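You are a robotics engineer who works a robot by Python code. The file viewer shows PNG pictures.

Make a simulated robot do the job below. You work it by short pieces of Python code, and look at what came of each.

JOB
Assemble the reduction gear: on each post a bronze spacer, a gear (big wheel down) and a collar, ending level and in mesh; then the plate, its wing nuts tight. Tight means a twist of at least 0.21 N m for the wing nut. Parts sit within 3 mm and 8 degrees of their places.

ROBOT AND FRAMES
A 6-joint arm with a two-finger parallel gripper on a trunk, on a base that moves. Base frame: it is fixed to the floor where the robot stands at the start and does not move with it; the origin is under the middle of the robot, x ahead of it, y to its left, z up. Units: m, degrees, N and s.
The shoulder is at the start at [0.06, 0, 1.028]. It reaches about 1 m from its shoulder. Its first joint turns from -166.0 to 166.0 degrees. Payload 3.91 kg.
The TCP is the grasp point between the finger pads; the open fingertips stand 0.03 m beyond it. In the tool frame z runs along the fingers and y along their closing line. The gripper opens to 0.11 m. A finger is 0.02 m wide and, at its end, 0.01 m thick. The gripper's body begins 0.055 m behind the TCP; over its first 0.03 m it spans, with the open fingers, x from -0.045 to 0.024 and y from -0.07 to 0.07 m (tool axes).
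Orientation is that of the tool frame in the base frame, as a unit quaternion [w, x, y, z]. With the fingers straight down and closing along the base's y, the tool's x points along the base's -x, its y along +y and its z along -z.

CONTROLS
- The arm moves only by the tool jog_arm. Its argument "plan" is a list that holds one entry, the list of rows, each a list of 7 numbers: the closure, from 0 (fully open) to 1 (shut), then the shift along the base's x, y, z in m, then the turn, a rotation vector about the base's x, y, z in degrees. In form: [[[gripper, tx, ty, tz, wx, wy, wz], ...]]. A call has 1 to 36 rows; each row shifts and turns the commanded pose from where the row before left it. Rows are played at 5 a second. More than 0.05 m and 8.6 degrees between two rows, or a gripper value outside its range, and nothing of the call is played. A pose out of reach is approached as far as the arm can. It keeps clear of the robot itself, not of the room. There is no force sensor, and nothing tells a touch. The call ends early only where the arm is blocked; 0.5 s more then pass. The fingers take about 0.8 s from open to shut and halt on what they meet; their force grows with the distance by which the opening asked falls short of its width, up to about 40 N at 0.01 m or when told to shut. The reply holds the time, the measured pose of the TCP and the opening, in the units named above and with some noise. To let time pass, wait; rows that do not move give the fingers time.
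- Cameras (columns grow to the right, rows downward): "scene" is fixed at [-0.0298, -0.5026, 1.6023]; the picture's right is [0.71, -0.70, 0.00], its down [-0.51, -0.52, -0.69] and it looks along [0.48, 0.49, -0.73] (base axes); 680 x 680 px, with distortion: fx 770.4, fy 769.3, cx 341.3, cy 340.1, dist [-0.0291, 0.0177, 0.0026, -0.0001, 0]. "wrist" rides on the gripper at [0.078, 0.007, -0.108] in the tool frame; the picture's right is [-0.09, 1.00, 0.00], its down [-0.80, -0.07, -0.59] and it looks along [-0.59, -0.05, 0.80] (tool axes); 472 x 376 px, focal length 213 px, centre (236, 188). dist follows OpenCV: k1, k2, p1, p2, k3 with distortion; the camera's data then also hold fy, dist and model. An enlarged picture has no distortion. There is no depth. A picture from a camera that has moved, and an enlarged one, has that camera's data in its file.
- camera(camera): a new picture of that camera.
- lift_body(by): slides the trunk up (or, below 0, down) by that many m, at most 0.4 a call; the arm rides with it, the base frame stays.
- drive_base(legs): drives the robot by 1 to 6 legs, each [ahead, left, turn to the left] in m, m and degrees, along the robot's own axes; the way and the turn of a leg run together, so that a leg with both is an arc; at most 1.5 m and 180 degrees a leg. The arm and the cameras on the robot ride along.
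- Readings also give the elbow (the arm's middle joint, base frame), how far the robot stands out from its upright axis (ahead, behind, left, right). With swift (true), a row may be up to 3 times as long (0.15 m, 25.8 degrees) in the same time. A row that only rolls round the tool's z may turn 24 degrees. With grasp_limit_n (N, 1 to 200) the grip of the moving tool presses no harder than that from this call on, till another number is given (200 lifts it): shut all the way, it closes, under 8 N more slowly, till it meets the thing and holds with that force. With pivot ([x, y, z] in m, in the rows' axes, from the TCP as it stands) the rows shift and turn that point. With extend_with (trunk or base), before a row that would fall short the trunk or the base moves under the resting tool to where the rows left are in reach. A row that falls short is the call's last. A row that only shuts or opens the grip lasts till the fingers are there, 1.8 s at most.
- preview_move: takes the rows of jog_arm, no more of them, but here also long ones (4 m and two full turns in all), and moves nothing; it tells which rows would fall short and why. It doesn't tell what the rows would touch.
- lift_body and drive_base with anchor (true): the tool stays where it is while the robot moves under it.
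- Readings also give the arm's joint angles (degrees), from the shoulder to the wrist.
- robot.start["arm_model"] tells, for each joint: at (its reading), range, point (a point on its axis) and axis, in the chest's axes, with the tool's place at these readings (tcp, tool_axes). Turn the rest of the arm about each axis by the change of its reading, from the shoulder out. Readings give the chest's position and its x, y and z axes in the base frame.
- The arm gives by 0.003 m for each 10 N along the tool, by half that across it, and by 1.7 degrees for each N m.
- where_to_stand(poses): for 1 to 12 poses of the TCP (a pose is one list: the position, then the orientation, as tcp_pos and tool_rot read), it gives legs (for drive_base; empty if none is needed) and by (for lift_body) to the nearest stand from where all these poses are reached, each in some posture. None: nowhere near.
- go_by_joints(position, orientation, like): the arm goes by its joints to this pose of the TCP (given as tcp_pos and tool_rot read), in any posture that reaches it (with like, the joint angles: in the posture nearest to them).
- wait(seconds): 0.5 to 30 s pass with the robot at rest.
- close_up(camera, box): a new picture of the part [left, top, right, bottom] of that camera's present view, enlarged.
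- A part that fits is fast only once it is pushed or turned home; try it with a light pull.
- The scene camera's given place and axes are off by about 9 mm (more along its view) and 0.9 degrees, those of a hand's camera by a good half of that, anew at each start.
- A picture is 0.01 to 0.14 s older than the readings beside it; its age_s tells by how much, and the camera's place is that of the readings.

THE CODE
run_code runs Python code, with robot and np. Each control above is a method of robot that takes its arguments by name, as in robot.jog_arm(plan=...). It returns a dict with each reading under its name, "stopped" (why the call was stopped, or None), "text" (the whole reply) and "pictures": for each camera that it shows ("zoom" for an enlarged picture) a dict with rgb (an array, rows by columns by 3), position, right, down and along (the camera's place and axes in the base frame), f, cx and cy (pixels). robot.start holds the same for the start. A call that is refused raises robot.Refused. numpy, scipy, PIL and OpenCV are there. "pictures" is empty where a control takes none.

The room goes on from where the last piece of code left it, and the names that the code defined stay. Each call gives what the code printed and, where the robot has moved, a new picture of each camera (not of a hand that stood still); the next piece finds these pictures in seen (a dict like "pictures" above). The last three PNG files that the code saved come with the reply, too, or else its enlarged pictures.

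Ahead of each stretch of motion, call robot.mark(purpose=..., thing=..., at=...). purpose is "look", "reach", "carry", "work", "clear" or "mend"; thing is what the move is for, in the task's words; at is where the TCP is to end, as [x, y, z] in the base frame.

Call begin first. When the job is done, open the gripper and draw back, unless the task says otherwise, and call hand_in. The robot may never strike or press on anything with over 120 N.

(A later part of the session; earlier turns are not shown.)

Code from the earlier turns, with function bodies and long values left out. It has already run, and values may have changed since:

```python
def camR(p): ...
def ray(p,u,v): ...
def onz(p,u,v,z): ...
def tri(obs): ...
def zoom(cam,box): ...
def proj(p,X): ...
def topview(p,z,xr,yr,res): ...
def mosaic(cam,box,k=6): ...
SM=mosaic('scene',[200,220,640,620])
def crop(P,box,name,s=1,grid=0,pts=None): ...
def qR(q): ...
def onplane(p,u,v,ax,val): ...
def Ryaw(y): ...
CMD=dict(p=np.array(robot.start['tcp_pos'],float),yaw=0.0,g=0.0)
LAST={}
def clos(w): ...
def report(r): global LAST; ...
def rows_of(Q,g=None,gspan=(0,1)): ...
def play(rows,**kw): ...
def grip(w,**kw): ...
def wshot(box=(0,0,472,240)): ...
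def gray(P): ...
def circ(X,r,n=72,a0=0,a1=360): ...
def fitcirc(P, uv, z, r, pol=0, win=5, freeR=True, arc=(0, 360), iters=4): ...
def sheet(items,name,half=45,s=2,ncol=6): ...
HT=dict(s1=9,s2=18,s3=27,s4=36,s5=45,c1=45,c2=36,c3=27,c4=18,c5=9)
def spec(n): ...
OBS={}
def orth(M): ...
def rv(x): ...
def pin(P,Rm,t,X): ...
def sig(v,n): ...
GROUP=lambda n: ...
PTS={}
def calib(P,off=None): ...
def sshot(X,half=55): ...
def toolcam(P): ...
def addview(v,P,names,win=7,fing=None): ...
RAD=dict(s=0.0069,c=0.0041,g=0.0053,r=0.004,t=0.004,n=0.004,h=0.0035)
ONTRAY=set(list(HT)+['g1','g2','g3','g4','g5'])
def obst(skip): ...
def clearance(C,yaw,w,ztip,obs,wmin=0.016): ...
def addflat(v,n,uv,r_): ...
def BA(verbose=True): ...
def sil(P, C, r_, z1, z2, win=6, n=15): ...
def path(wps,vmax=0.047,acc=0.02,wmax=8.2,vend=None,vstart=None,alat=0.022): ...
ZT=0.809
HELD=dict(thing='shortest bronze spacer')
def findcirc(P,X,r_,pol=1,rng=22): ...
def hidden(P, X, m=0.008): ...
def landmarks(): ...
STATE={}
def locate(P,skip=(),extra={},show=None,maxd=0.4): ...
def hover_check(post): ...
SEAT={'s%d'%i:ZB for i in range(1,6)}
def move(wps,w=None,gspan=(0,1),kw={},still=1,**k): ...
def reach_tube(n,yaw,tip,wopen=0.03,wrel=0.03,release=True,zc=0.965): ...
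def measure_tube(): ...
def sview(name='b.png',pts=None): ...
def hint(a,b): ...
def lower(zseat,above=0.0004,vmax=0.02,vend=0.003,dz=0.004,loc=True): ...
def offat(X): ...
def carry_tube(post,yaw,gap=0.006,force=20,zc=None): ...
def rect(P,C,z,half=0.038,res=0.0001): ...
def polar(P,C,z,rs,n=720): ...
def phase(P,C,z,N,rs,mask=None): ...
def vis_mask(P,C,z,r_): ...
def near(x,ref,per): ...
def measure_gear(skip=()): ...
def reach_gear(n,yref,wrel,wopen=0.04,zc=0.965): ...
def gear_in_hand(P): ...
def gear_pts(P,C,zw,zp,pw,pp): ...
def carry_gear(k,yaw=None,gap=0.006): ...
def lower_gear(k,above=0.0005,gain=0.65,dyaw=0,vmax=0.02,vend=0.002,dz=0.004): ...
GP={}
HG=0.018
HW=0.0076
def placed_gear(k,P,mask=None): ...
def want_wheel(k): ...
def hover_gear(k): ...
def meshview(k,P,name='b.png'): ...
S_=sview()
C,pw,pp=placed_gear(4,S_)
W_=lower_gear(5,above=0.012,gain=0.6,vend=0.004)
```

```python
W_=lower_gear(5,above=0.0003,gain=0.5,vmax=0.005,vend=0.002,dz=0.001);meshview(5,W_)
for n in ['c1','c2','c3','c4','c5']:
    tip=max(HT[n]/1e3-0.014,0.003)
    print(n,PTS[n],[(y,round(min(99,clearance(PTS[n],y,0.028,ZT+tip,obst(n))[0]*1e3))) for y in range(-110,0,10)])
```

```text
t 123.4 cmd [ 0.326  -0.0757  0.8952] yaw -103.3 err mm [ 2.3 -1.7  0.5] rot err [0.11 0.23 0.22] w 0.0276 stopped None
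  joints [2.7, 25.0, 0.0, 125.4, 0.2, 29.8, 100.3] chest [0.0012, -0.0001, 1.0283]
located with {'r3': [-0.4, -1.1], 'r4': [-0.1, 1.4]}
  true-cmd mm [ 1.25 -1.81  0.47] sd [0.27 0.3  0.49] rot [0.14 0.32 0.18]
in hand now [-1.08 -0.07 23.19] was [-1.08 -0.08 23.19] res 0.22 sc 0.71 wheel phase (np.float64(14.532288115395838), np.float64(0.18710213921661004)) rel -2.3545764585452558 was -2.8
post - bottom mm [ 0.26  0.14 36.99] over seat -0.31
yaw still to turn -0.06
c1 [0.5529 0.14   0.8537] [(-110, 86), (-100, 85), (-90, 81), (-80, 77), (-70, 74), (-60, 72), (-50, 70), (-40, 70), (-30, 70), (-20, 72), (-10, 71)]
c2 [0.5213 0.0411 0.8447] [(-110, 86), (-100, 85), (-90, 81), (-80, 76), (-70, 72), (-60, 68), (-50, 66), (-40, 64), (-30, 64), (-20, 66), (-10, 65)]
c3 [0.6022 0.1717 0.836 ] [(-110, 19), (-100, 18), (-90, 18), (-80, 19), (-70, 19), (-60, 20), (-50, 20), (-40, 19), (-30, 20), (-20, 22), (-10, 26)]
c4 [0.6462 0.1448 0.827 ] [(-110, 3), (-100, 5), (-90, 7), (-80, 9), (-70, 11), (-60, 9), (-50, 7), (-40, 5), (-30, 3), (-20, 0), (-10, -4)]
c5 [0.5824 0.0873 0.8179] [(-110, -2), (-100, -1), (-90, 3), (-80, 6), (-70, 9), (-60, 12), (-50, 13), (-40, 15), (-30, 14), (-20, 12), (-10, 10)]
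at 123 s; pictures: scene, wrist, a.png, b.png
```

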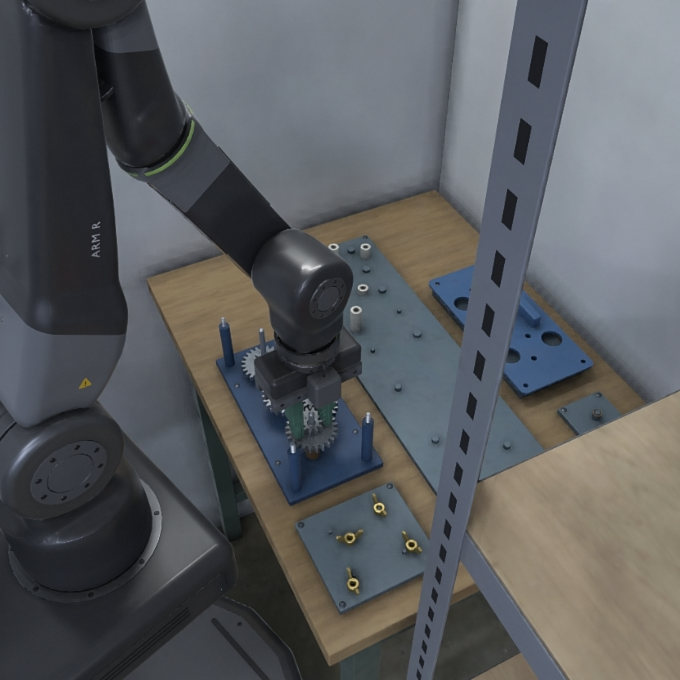

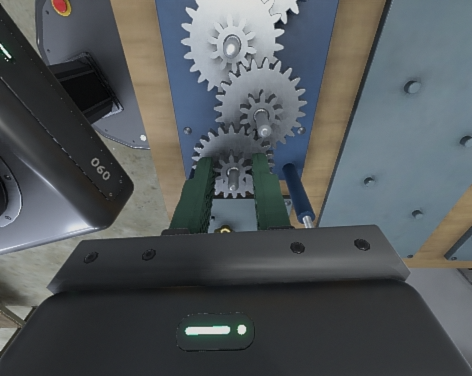

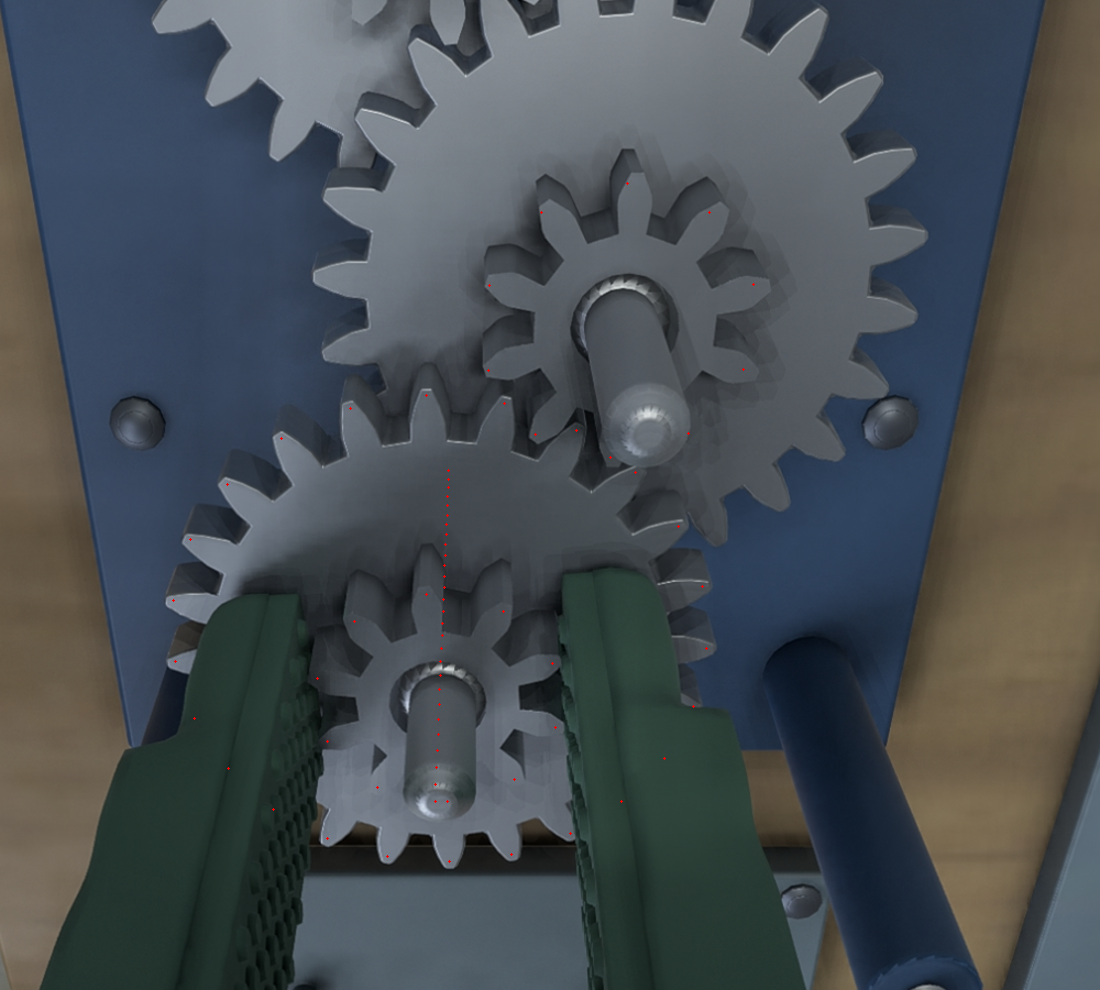

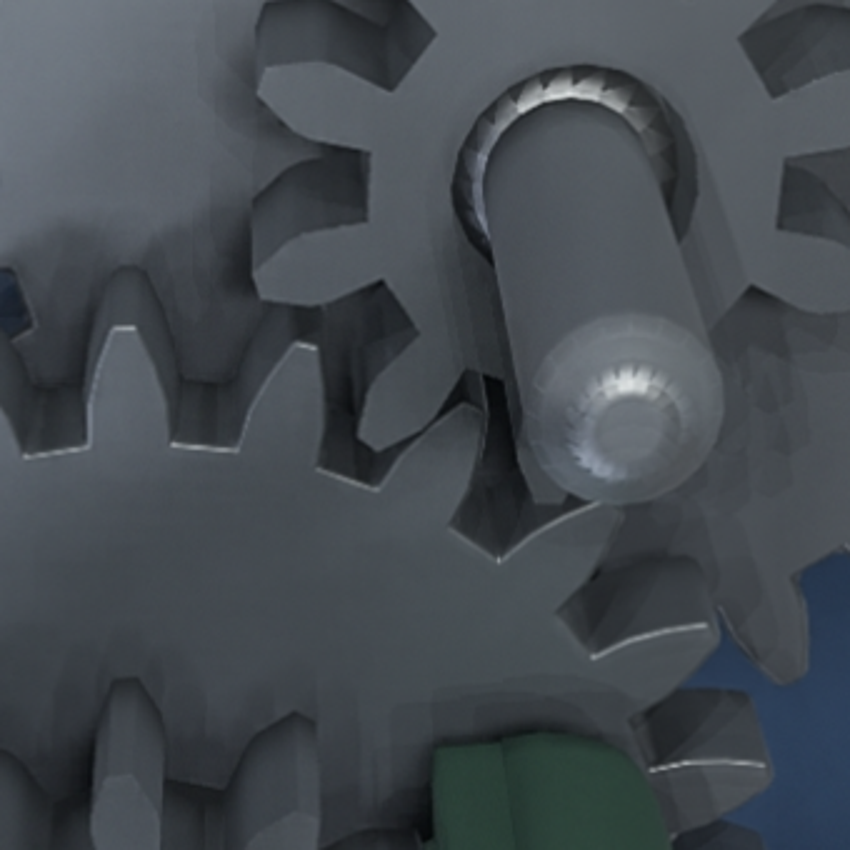

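```python
for i in range(1,6): SEAT['c%d'%i]=SEAT['G%d'%i]+HG
ZT0=0.8085
PTS['t2']=onz(SM,*OBS[('S','t2')],PTS['t1'][2])
RAD['c']=0.00405
def landmarks():
    L={n:(PTS[n],RAD[n[0]],1,0.6) for n in ONTRAY}
    L.update({n:(PTS[n],0.0039,0,1.5) for n in ['r1','r2','r3','r4','t1','t2','t4','n1','n2'] if not(STATE.get('plate') and n[0]=='r')})
    if not STATE.get('plate'): L.update({n:(PTS[n],0.0035,1,0.5) for n in ['h1','h2','h3','h4'] if n in PTS})
    L.update({n:(PTS[n],0.00195,-1,0.6) for n in 'ABCD' if n not in STATE.get('nuts',[])})
    return L
def carry_tube(post,yaw,gap=0.006,force=20,zc=None):
    n=HELD['n'];h=PTS[n][2]-ZT0
    grip(0,grasp_limit_n=force);measure_tube();ONTRAY.discard(n)
    assert 0.0145<LAST['width']<0.0185
    t=HELD['tool'].copy();t[1]=0;t[2]+=h;HELD['bot']=t
    X=PTS[post]+[0,0,gap];T=X-Ryaw(yaw)@t;C=T-offat(T);p0=CMD['p'].copy()
    robot.mark(purpose='carry',thing=HELD['thing'],at=[T[0],T[1],SEAT[n]+t[2]])
    zc=zc or 0.925+t[2]
    move([((p0[0],p0[1],zc),CMD['yaw'],(0.055,0.05)),((C[0],C[1],zc+0.003),yaw,(0.03,0.015)),(C,yaw)],vend=0.006)
    return hover_check(post)
def offat(X): return np.array([0.0007,-0.0009,0.0005])
HELD['thing']='gear'
W_=reach_tube('c1',-75,0.026,wopen=0.028,wrel=0.038)
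S_=sview();C,pw,pp=placed_gear(5,S_)
crop(S_,[0,100,780,1000],'b.png',s=1.2,pts=proj(S_,gear_pts(S_,C,SEAT['G5']+HW,SEAT['G5']+HG,pw,pp)))
```

```text
t 124.2 cmd [ 0.326  -0.0757  0.8952] yaw -103.3 err mm [ 0.1 -0.8  0.2] rot err [0.11 0.23 0.22] w 0.0377 stopped None
  joints [2.5, 25.1, 0.0, 125.5, 0.2, 29.7, 100.4] chest [0.0012, -0.0001, 1.0283]
t 128.3 cmd [0.5522 0.1409 0.8645] yaw -75.0 err mm [ 1.5 -1.2  0.1] rot err [ 0.    0.   -0.14] w 0.0285 stopped None
  joints [-23.1, 47.4, 0.0, 86.6, 0.0, 45.9, 98.2] chest [0.0012, -0.001, 1.0282]
located with {'c3': [-0.7, 1.3], 'c4': [-0.1, -0.2], 'r2': [-0.1, 0.6], 't1': [1.6, -1.3], 't2': [0.1, -1.4]}
  true-cmd mm [ 0.82 -1.01  0.15] sd [0.17 0.14 0.2 ] rot [ 0.05  0.01 -0.05]
seen [0.5529 0.1399 0.8537] map [0.5529 0.14   0.8537] r 4.06 res 0.24 sc 0.82 in tool mm [-0.04 -0.2  10.98]
gear 5 centre off mm -0.3 0.6 wheel [14.11  0.26] pinion [5.73 0.2 ] diff mod 3 -0.62
at 128 s; pictures: scene, wrist, a.png, b.png
```

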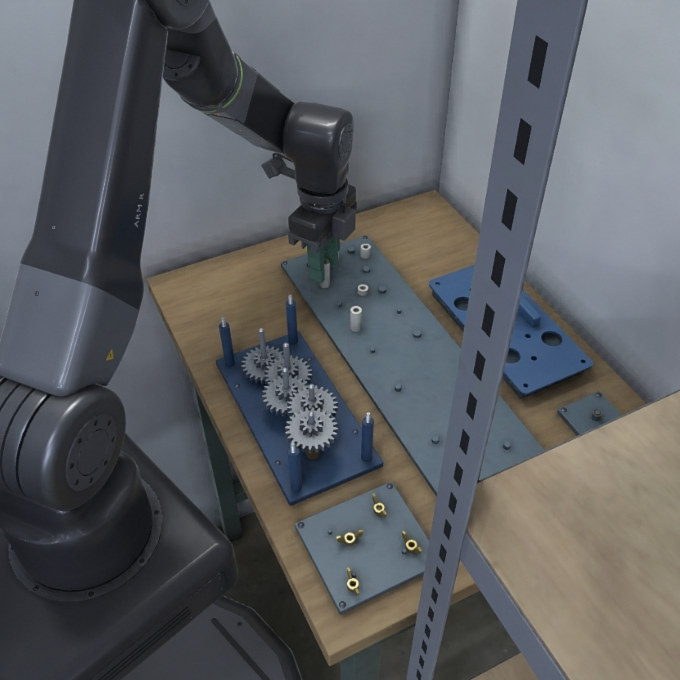

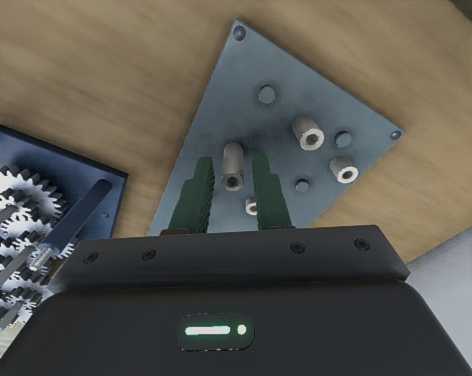

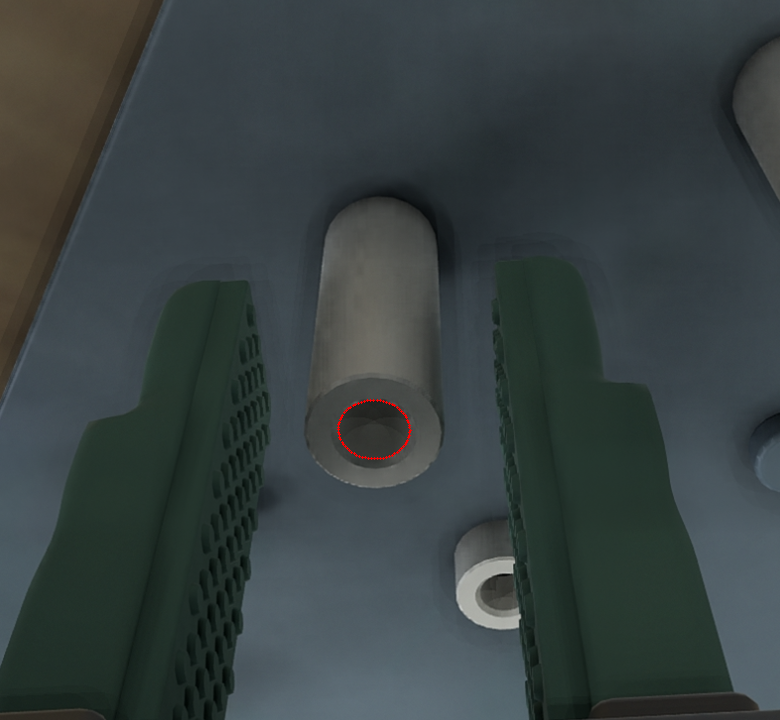

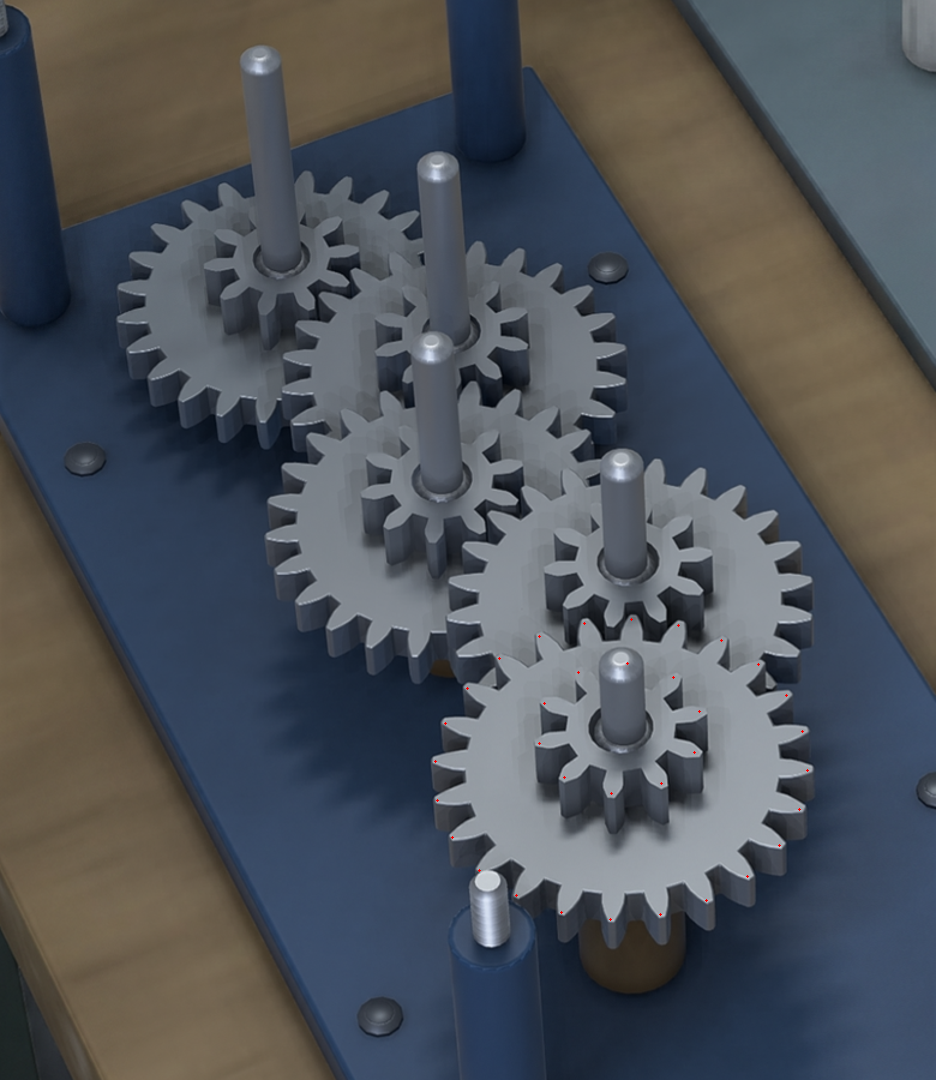

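```python
W_=carry_tube('P1',-75)
```

```text
t 129.5 cmd [0.5522 0.1409 0.8645] yaw -75.0 err mm [ 1.7 -1.2  0.5] rot err [-0.09  0.07 -0.05] w 0.015 stopped None
  joints [-23.1, 47.4, 0.0, 86.4, -0.1, 46.3, 98.3] chest [0.0012, -0.001, 1.0282]
located with {'c3': [-0.8, 2.1], 'c4': [-0.2, 0.1], 'r2': [0.5, -0.9], 't1': [0.3, -1.2], 't2': [0.9, -1.0]}
  true-cmd mm [ 0.63 -1.57  0.52] sd [0.17 0.17 0.21] rot [-0.1   0.06 -0.08]
seen [0.553  0.1379 0.8537] map [0.5529 0.14   0.8537] r 4.01 res 0.50 sc 0.41 in tool mm [-1.43 -0.26 11.35]
t 132.5 cmd [0.3728 0.0704 0.9535] yaw -75.0 err mm [-1.  -1.4  1.3] rot err [-0.09  0.07 -0.05] w 0.0149 stopped None
  joints [-24.1, 19.3, 0.0, 115.8, -0.1, 45.1, 99.3] chest [0.0014, 0.0004, 1.028]
located with {'c2': [0.0, 0.2], 'c5': [0.1, 0.0], 'r1': [-0.2, 1.0], 'r2': [0.3, -0.7], 'A': [0.1, 0.0], 'B': [-0.1, -0.1]}
  true-cmd mm [-0.12 -1.97  2.09] sd [0.13 0.15 0.31] rot [-0.1   0.13 -0.14]
in hand now [ 0.12  0.01 11.35] was [-1.43 -0.26 11.35] res 0.25 sc 0.59
post - part bottom mm [ 0.95  1.16 -7.59]
at 132 s; pictures: scene, wrist, a.png
```

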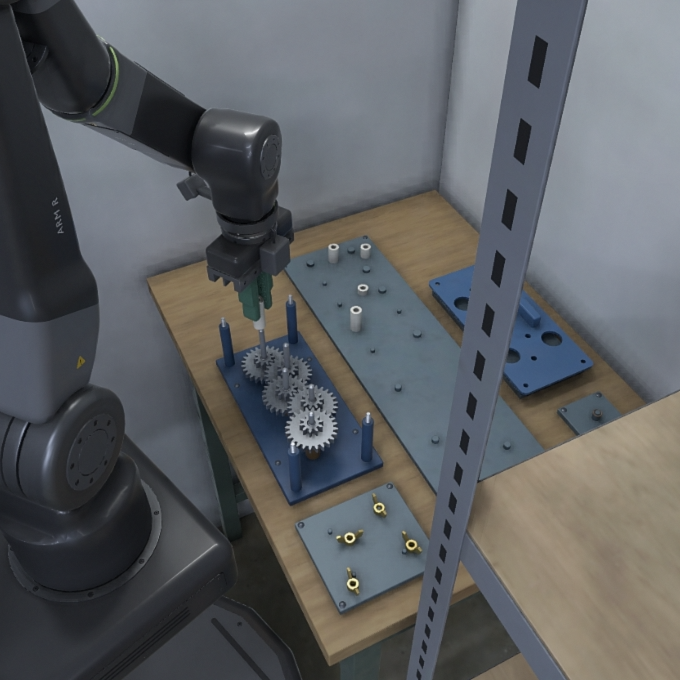

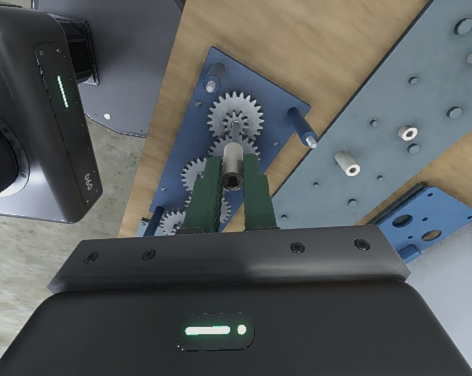

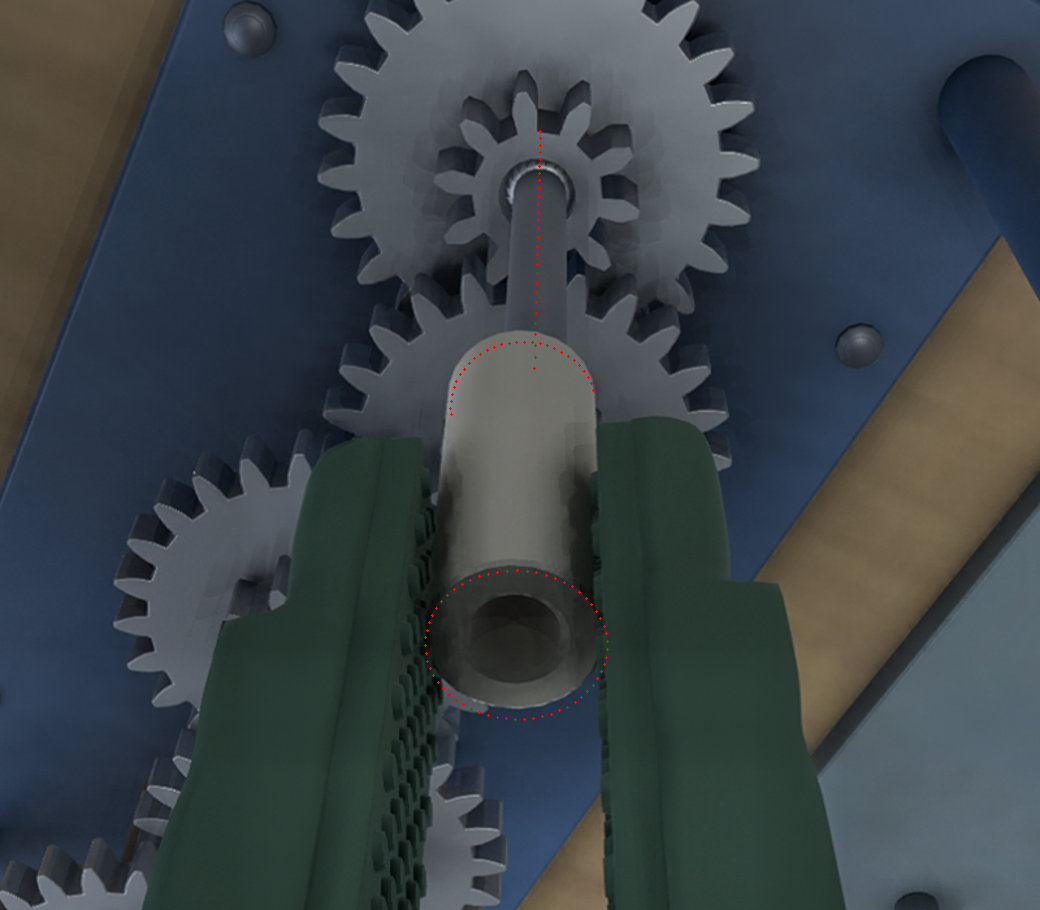

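```python
def hover_check(post,P=None):
    P=P or locate(calib(wshot((0,0,472,245))));n=HELD['n']
    TC=toolcam(P);top=HELD['tool'].copy();top[1]=0
    c,rr,res,Y,sc=findcirc(TC,top,RAD[n[0]],0,rng=14);print('in hand now',np.round(Y*1e3,2),'was',np.round(HELD['tool']*1e3,2),'res %.2f sc %.2f'%(res,sc))
    if res<0.35 and sc>0.5 and abs(Y[1])<0.0004: HELD['tool'][0]=HELD['bot'][0]=top[0]=Y[0]
    B=P['p']+P['R']@HELD['bot'];d=PTS[post]-B;print('post - part bottom mm',np.round(d*1e3,2),'true-cmd-mean',np.round((P['p']-P['cmd']-offat(0))*1e3,2));HELD['d']=d;HELD['B']=B;HELD['e']=P['p']-P['cmd']-offat(0)
    ro=0.009 if n[0]=='s' else 0.008
    pts=np.concatenate([proj(TC,circ(top-[0,0,0.0004],ro,60)),proj(TC,circ(HELD['bot'],ro,30,-90,90)),proj(P,[[*PTS[post][:2],z] for z in np.arange(0.84,0.892,0.003)])])
    crop(P,[1000,600,1800,1300],'c.png',s=1.2,pts=pts);return P
def lower_collar(above=0.0003,**k):
    HELD['d']=HELD['d']+0.4*HELD['e'];HELD['B']=HELD['B']-0.4*HELD['e']
    return lower(SEAT[HELD['n']],above=above,**k)
hover_check('P1',W_)
W_=lower_collar(dz=0.005)
```

```text
in hand now [ 0.12  0.01 11.35] was [-1.43 -0.26 11.35] res 0.25 sc 0.61
post - part bottom mm [ 1.35 -0.34 -7.59] true-cmd-mean [-0.82 -1.07  1.59]
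t 134.5 cmd [0.3739 0.0696 0.8922] yaw -75.0 err mm [ 0.2 -2.   0.7] rot err [-0.16 -0.02 -0.05] w 0.0149 stopped None
  joints [-23.9, 28.7, 0.0, 118.7, -0.1, 32.6, 99.2] chest [0.0014, 0.0006, 1.028]
located with {'c2': [-0.1, 0.2], 'c5': [-0.3, -0.1], 'r1': [-0.3, -0.8], 'r2': [0.4, -0.5], 'r4': [-1.0, 0.7], 'h1': [0.1, 0.1], 'A': [0.3, -0.0], 'B': [0.3, 0.1]}
  true-cmd mm [ 0.18 -1.78  1.47] sd [0.09 0.11 0.18] rot [-0.08  0.1  -0.14]
bottom [0.3739 0.0679 0.8371] over seat mm 0.31
at 135 s; pictures: scene, wrist, c.png, a.png
```

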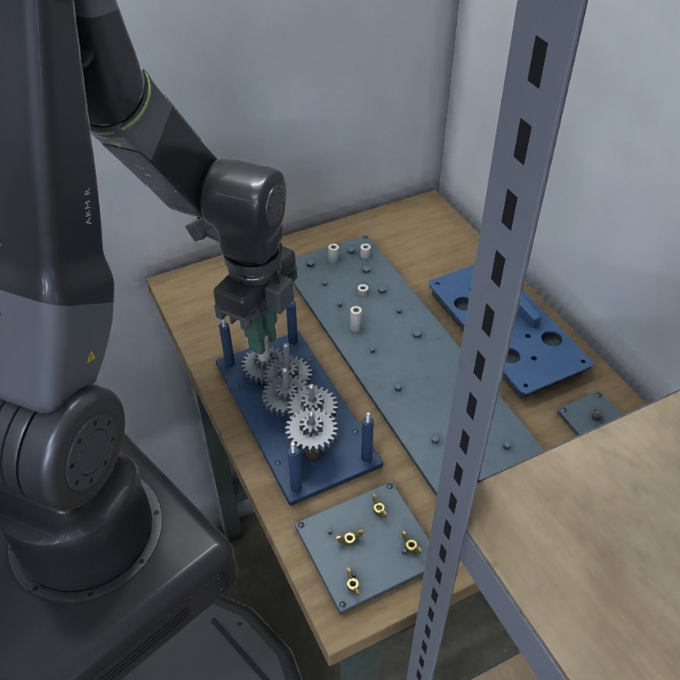

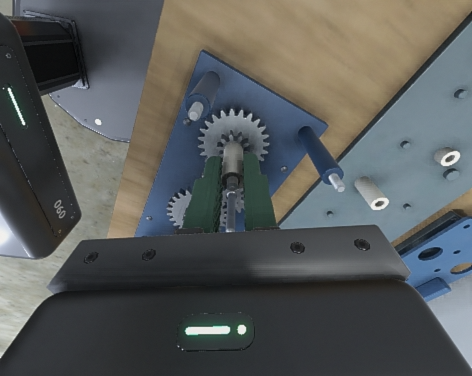

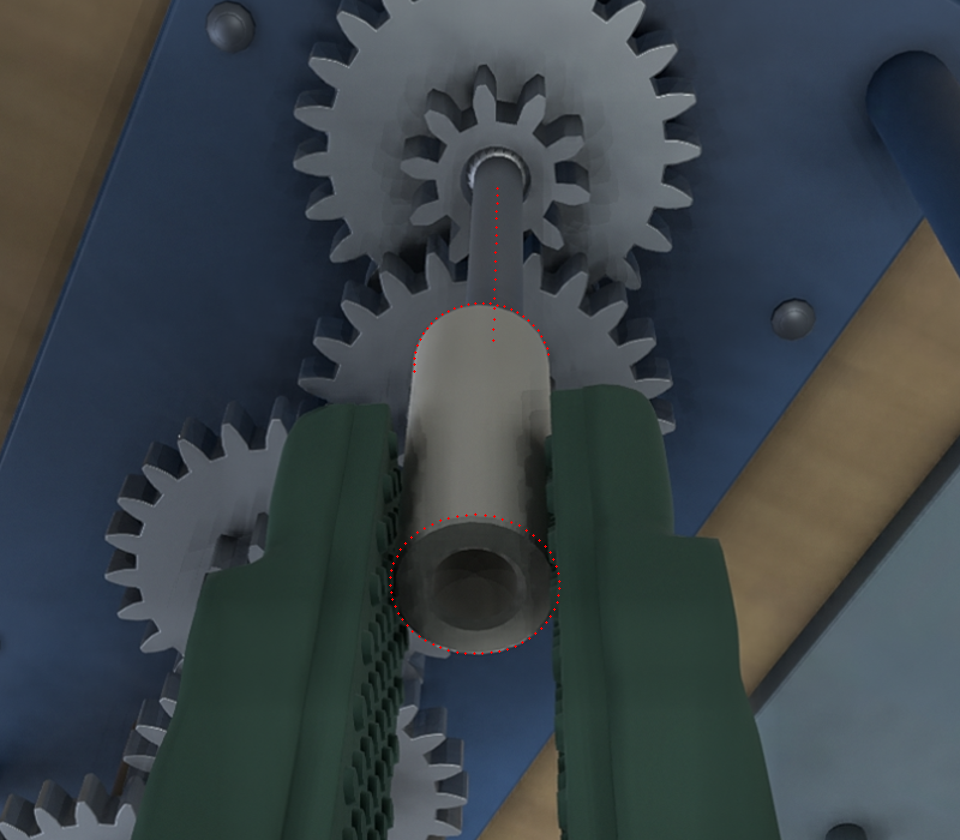

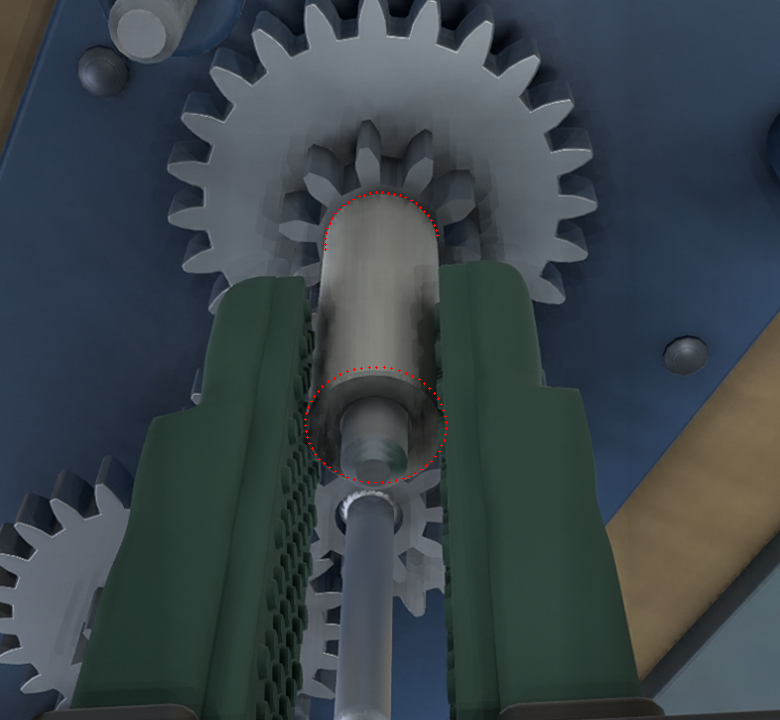

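```python
def measure_tube():
    n=HELD['n'];P=locate(calib(wshot((0,0,472,245))),skip=[n])
    c,rr,res,Y,sc=max([findcirc(P,PTS[n],RAD[n[0]],pol) for pol in (1,0)],key=lambda a:a[4]-a[2])
    if res>0.35 or sc<0.5: print('  weak fit, using map');Y=PTS[n].copy()
    Yt=P['R'].T@(Y-P['p']);HELD['tool']=Yt
    print('seen',Y,'map',PTS[n],'r %.2f res %.2f sc %.2f'%(rr*1e3,res,sc),'in tool mm',np.round(Yt*1e3,2))
    crop(P,[1020,660,1800,1380],'a.png',pts=proj(P,circ(Y,rr)));return P
W_=reach_tube('c2',-75,0.019,wopen=0.028,wrel=0.028)
ZC=0.8824
S_=sview(pts=circ([*PTS['P1'][:2],ZC],0.008,24))
```

```text
t 135.3 cmd [0.3739 0.0696 0.8922] yaw -75.0 err mm [ 0.  -2.4  0.3] rot err [-0.09  0.07 -0.05] w 0.0275 stopped None
  joints [-23.9, 28.8, 0.0, 118.8, -0.1, 32.6, 99.1] chest [0.0015, 0.0005, 1.0279]
t 138.1 cmd [0.5206 0.042  0.8575] yaw -75.0 err mm [ 0.4 -0.8  1.5] rot err [-0.09  0.07 -0.05] w 0.0275 stopped None
  joints [-13.2, 44.2, 0.0, 95.6, -0.2, 40.3, 88.4] chest [0.0007, -0.0001, 1.0276]
located with {'c5': [-0.1, 0.5], 'r2': [2.2, 0.1], 'B': [-0.5, -0.8]}
  true-cmd mm [ 0.91 -1.    1.36] sd [0.15 0.11 0.15] rot [-0.11  0.11 -0.07]
seen [0.5213 0.0412 0.8447] map [0.5213 0.0411 0.8447] r 4.06 res 0.25 sc 0.56 in tool mm [ 0.25 -0.08 14.16]
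at 138 s; pictures: scene, wrist, a.png, b.png
```

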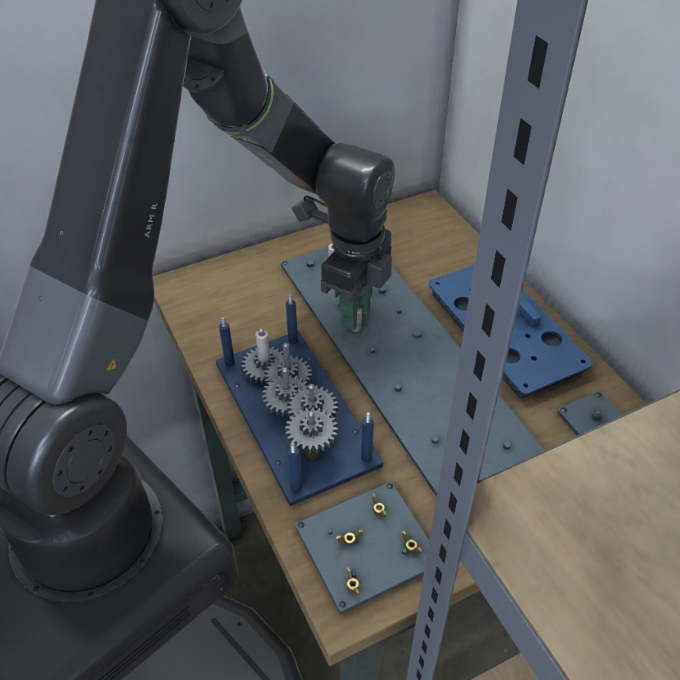

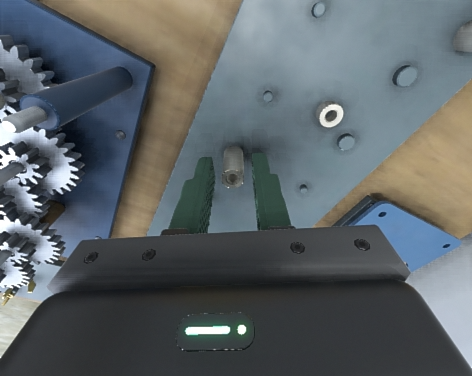

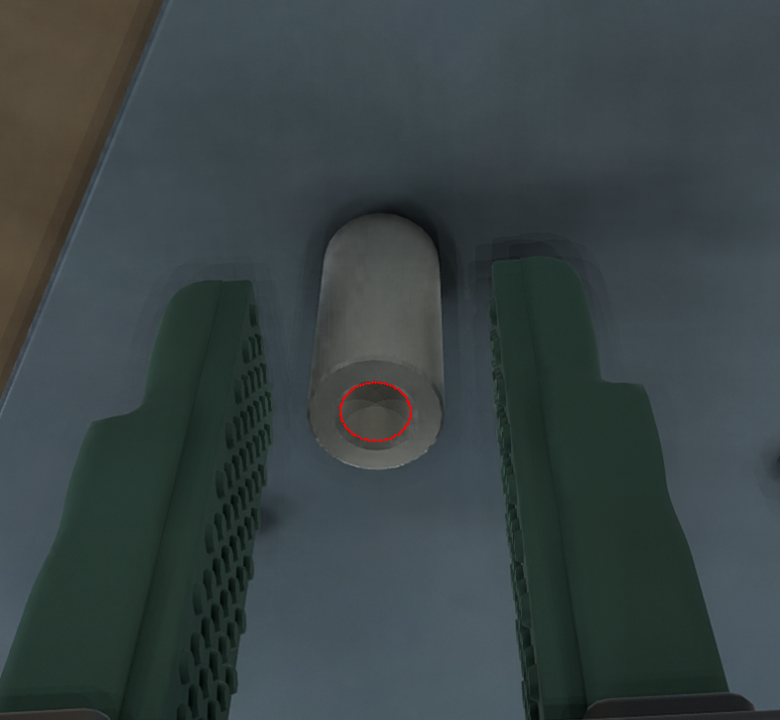

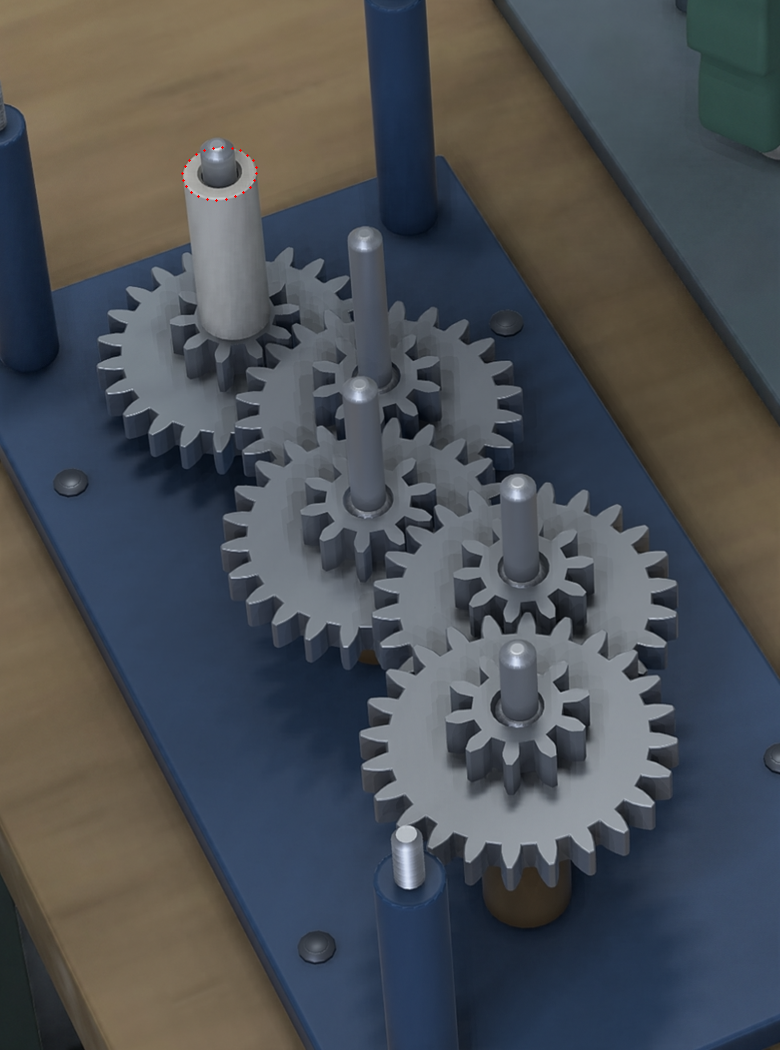

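```python
W_=carry_tube('P2',-75)
```

```text
t 139.3 cmd [0.5206 0.042  0.8575] yaw -75.0 err mm [ 0.1 -0.7  1.9] rot err [ 0.07  0.09 -0.05] w 0.0148 stopped None
  joints [-13.1, 44.1, 0.0, 95.7, 0.1, 40.2, 88.1] chest [0.0007, -0.0001, 1.0276]
located with {'c5': [0.1, 0.2]}
  true-cmd mm [ 0.56 -1.14  2.19] sd [0.39 0.24 0.72] rot [ 0.05  0.08 -0.02]
seen [0.5213 0.0399 0.8447] map [0.5213 0.0411 0.8447] r 4.14 res 0.22 sc 0.58 in tool mm [-1.04 -0.13 14.99]
t 142.7 cmd [0.3783 0.028  0.9482] yaw -75.0 err mm [ 0.7 -1.1  1.2] rot err [ 0.16  0.02 -0.05] w 0.0148 stopped None
  joints [-16.5, 20.1, 0.0, 116.2, 0.1, 43.7, 91.5] chest [0.0006, 0.0006, 1.0289]
located with {'c5': [0.1, -0.1], 'r1': [0.7, -0.4], 'r2': [1.2, -0.0], 'r4': [-0.4, 0.7], 'n2': [-0.1, 0.8], 'h1': [-0.1, -0.0], 'A': [0.4, -0.4], 'B': [-0.8, 0.1]}
  true-cmd mm [ 0.5  -1.07  0.87] sd [0.13 0.11 0.21] rot [ 0.02  0.07 -0.07]
in hand now [-1.02 -0.15 14.99] was [-1.04 -0.13 14.99] res 0.25 sc 0.65
post - part bottom mm [ 0.28  0.14 -6.37] true-cmd-mean [-0.2  -0.17  0.37]
at 143 s; pictures: scene, wrist, a.png, c.png
```

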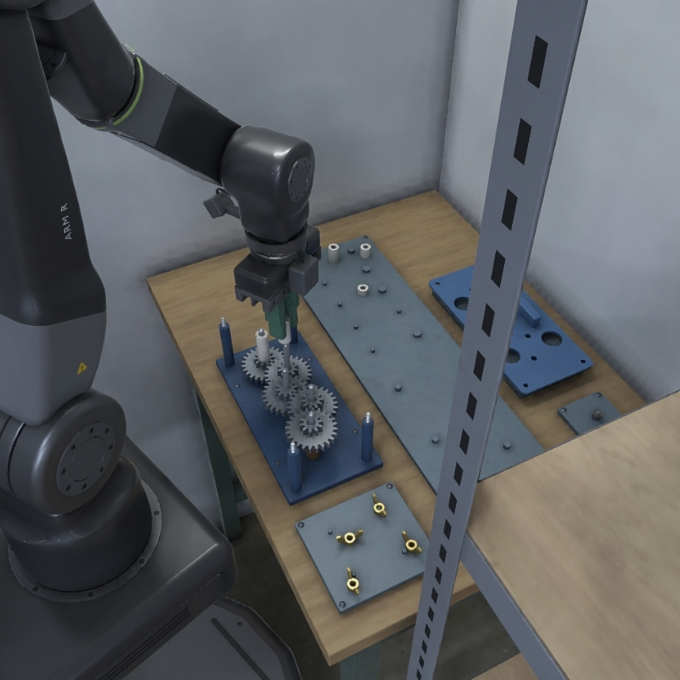

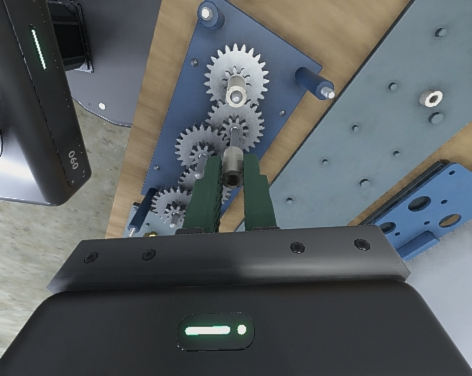

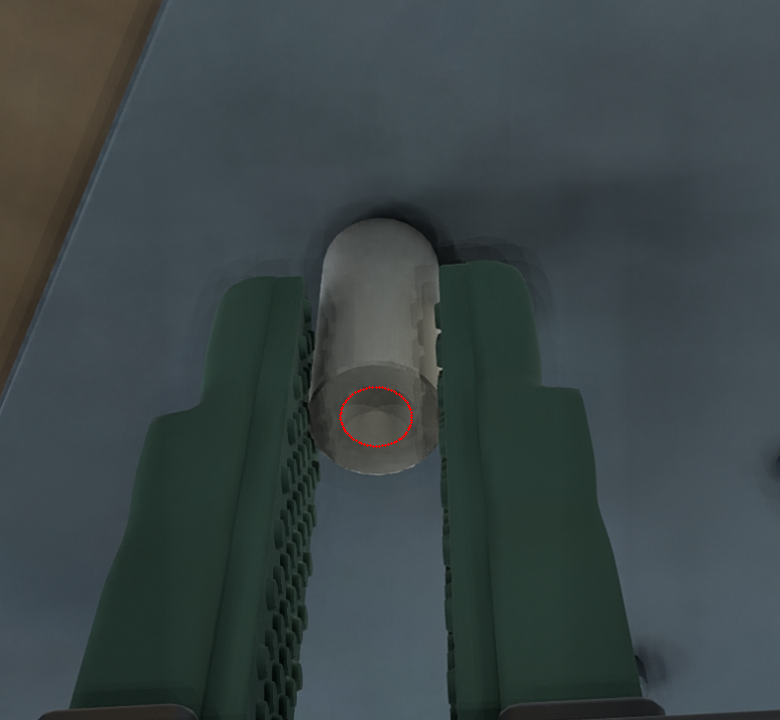

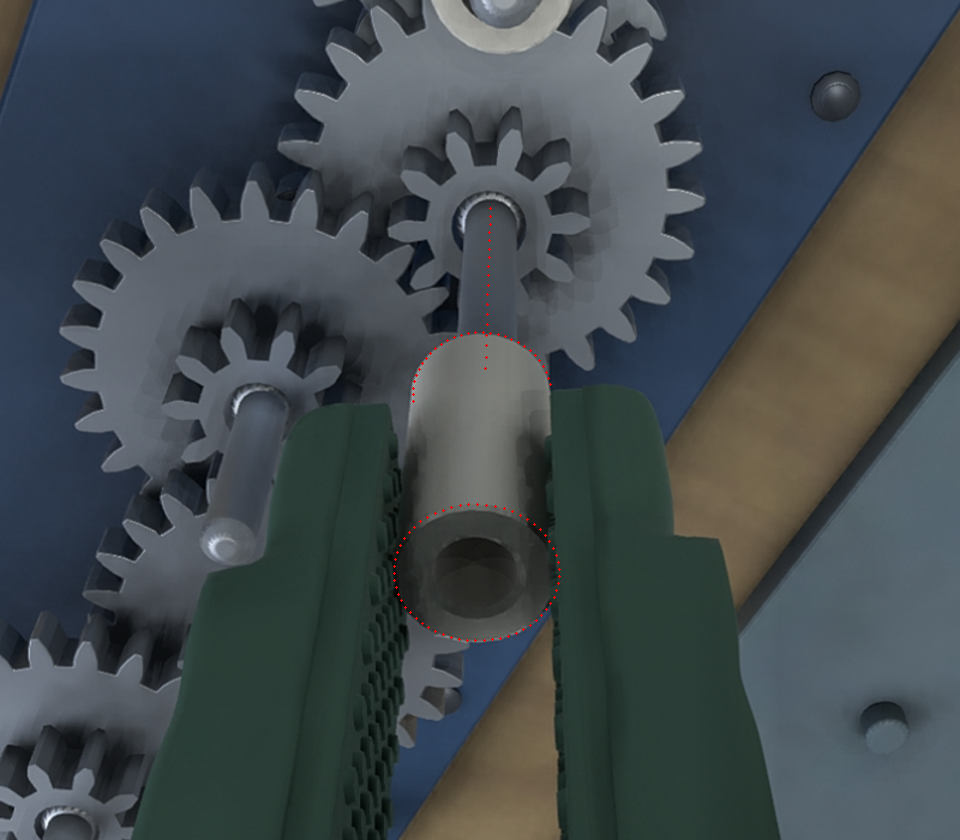

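```python
W_=lower_collar(dz=0.005,above=0.0)
```

```text
t 144.8 cmd [0.3785 0.028  0.8963] yaw -75.0 err mm [ 0.8 -1.4  0. ] rot err [ 0.07  0.09 -0.05] w 0.0148 stopped None
  joints [-16.4, 28.1, 0.0, 118.8, 0.2, 33.1, 91.3] chest [0.0007, 0.0006, 1.0289]
located with {'r1': [0.8, -0.2], 'r4': [-0.6, 1.8], 'B': [-0.2, -0.2]}
  true-cmd mm [ 0.61 -1.92  0.34] sd [0.2  0.12 0.29] rot [ 0.07  0.06 -0.07]
bottom [0.3794 0.0252 0.8454] over seat mm -0.38
at 145 s; pictures: scene, wrist, a.png
```

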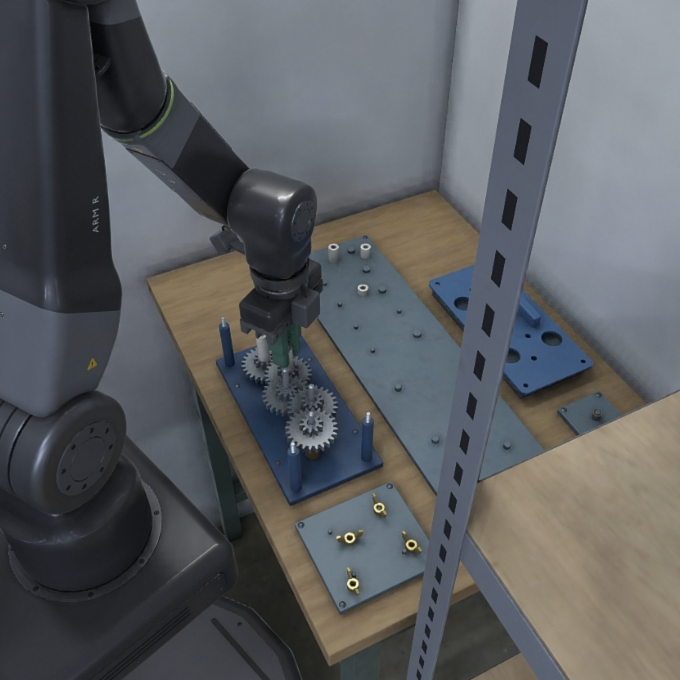

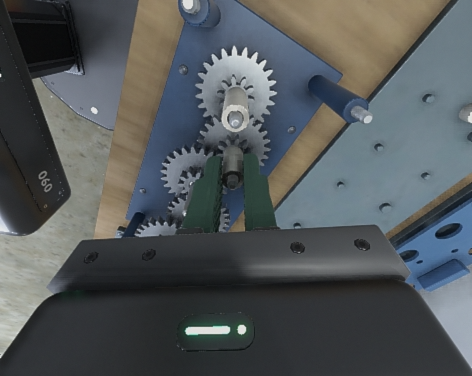

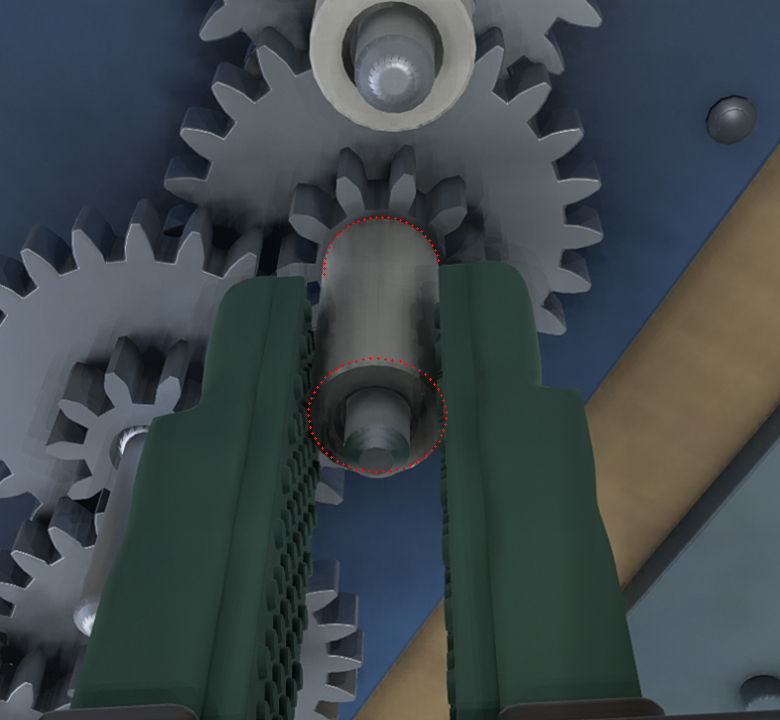

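```python
W_=reach_tube('c3',-78,0.011,wopen=0.028,wrel=0.028)
S_=sview(pts=np.concatenate([circ([*PTS['P%d'%i][:2],ZC],0.008,24) for i in (1,2)]))
```

```text
t 145.5 cmd [0.3785 0.028  0.8963] yaw -75.0 err mm [ 1.3 -1.1 -0.3] rot err [ 0.07  0.09 -0.05] w 0.0278 stopped None
  joints [-16.4, 28.2, 0.0, 118.7, 0.2, 33.1, 91.3] chest [0.0007, 0.0007, 1.0289]
t 149.6 cmd [0.6015 0.1726 0.8495] yaw -78.0 err mm [ 1.4 -0.4  0.9] rot err [0.23 0.11 0.02] w 0.0278 stopped None
  joints [-24.0, 53.7, 0.0, 75.3, 0.3, 51.0, 101.8] chest [0.0012, 0.0019, 1.0291]
located with {'t2': [0.4, 0.2]}
  true-cmd mm [ 2.  -0.5  1.2] sd [0.43 0.4  0.66] rot [0.17 0.2  0.04]
seen [0.6023 0.1722 0.836 ] map [0.6022 0.1717 0.836 ] r 4.04 res 0.25 sc 0.57 in tool mm [ 0.2  -1.07 14.7 ]
at 150 s; pictures: scene, wrist, a.png, b.png
```

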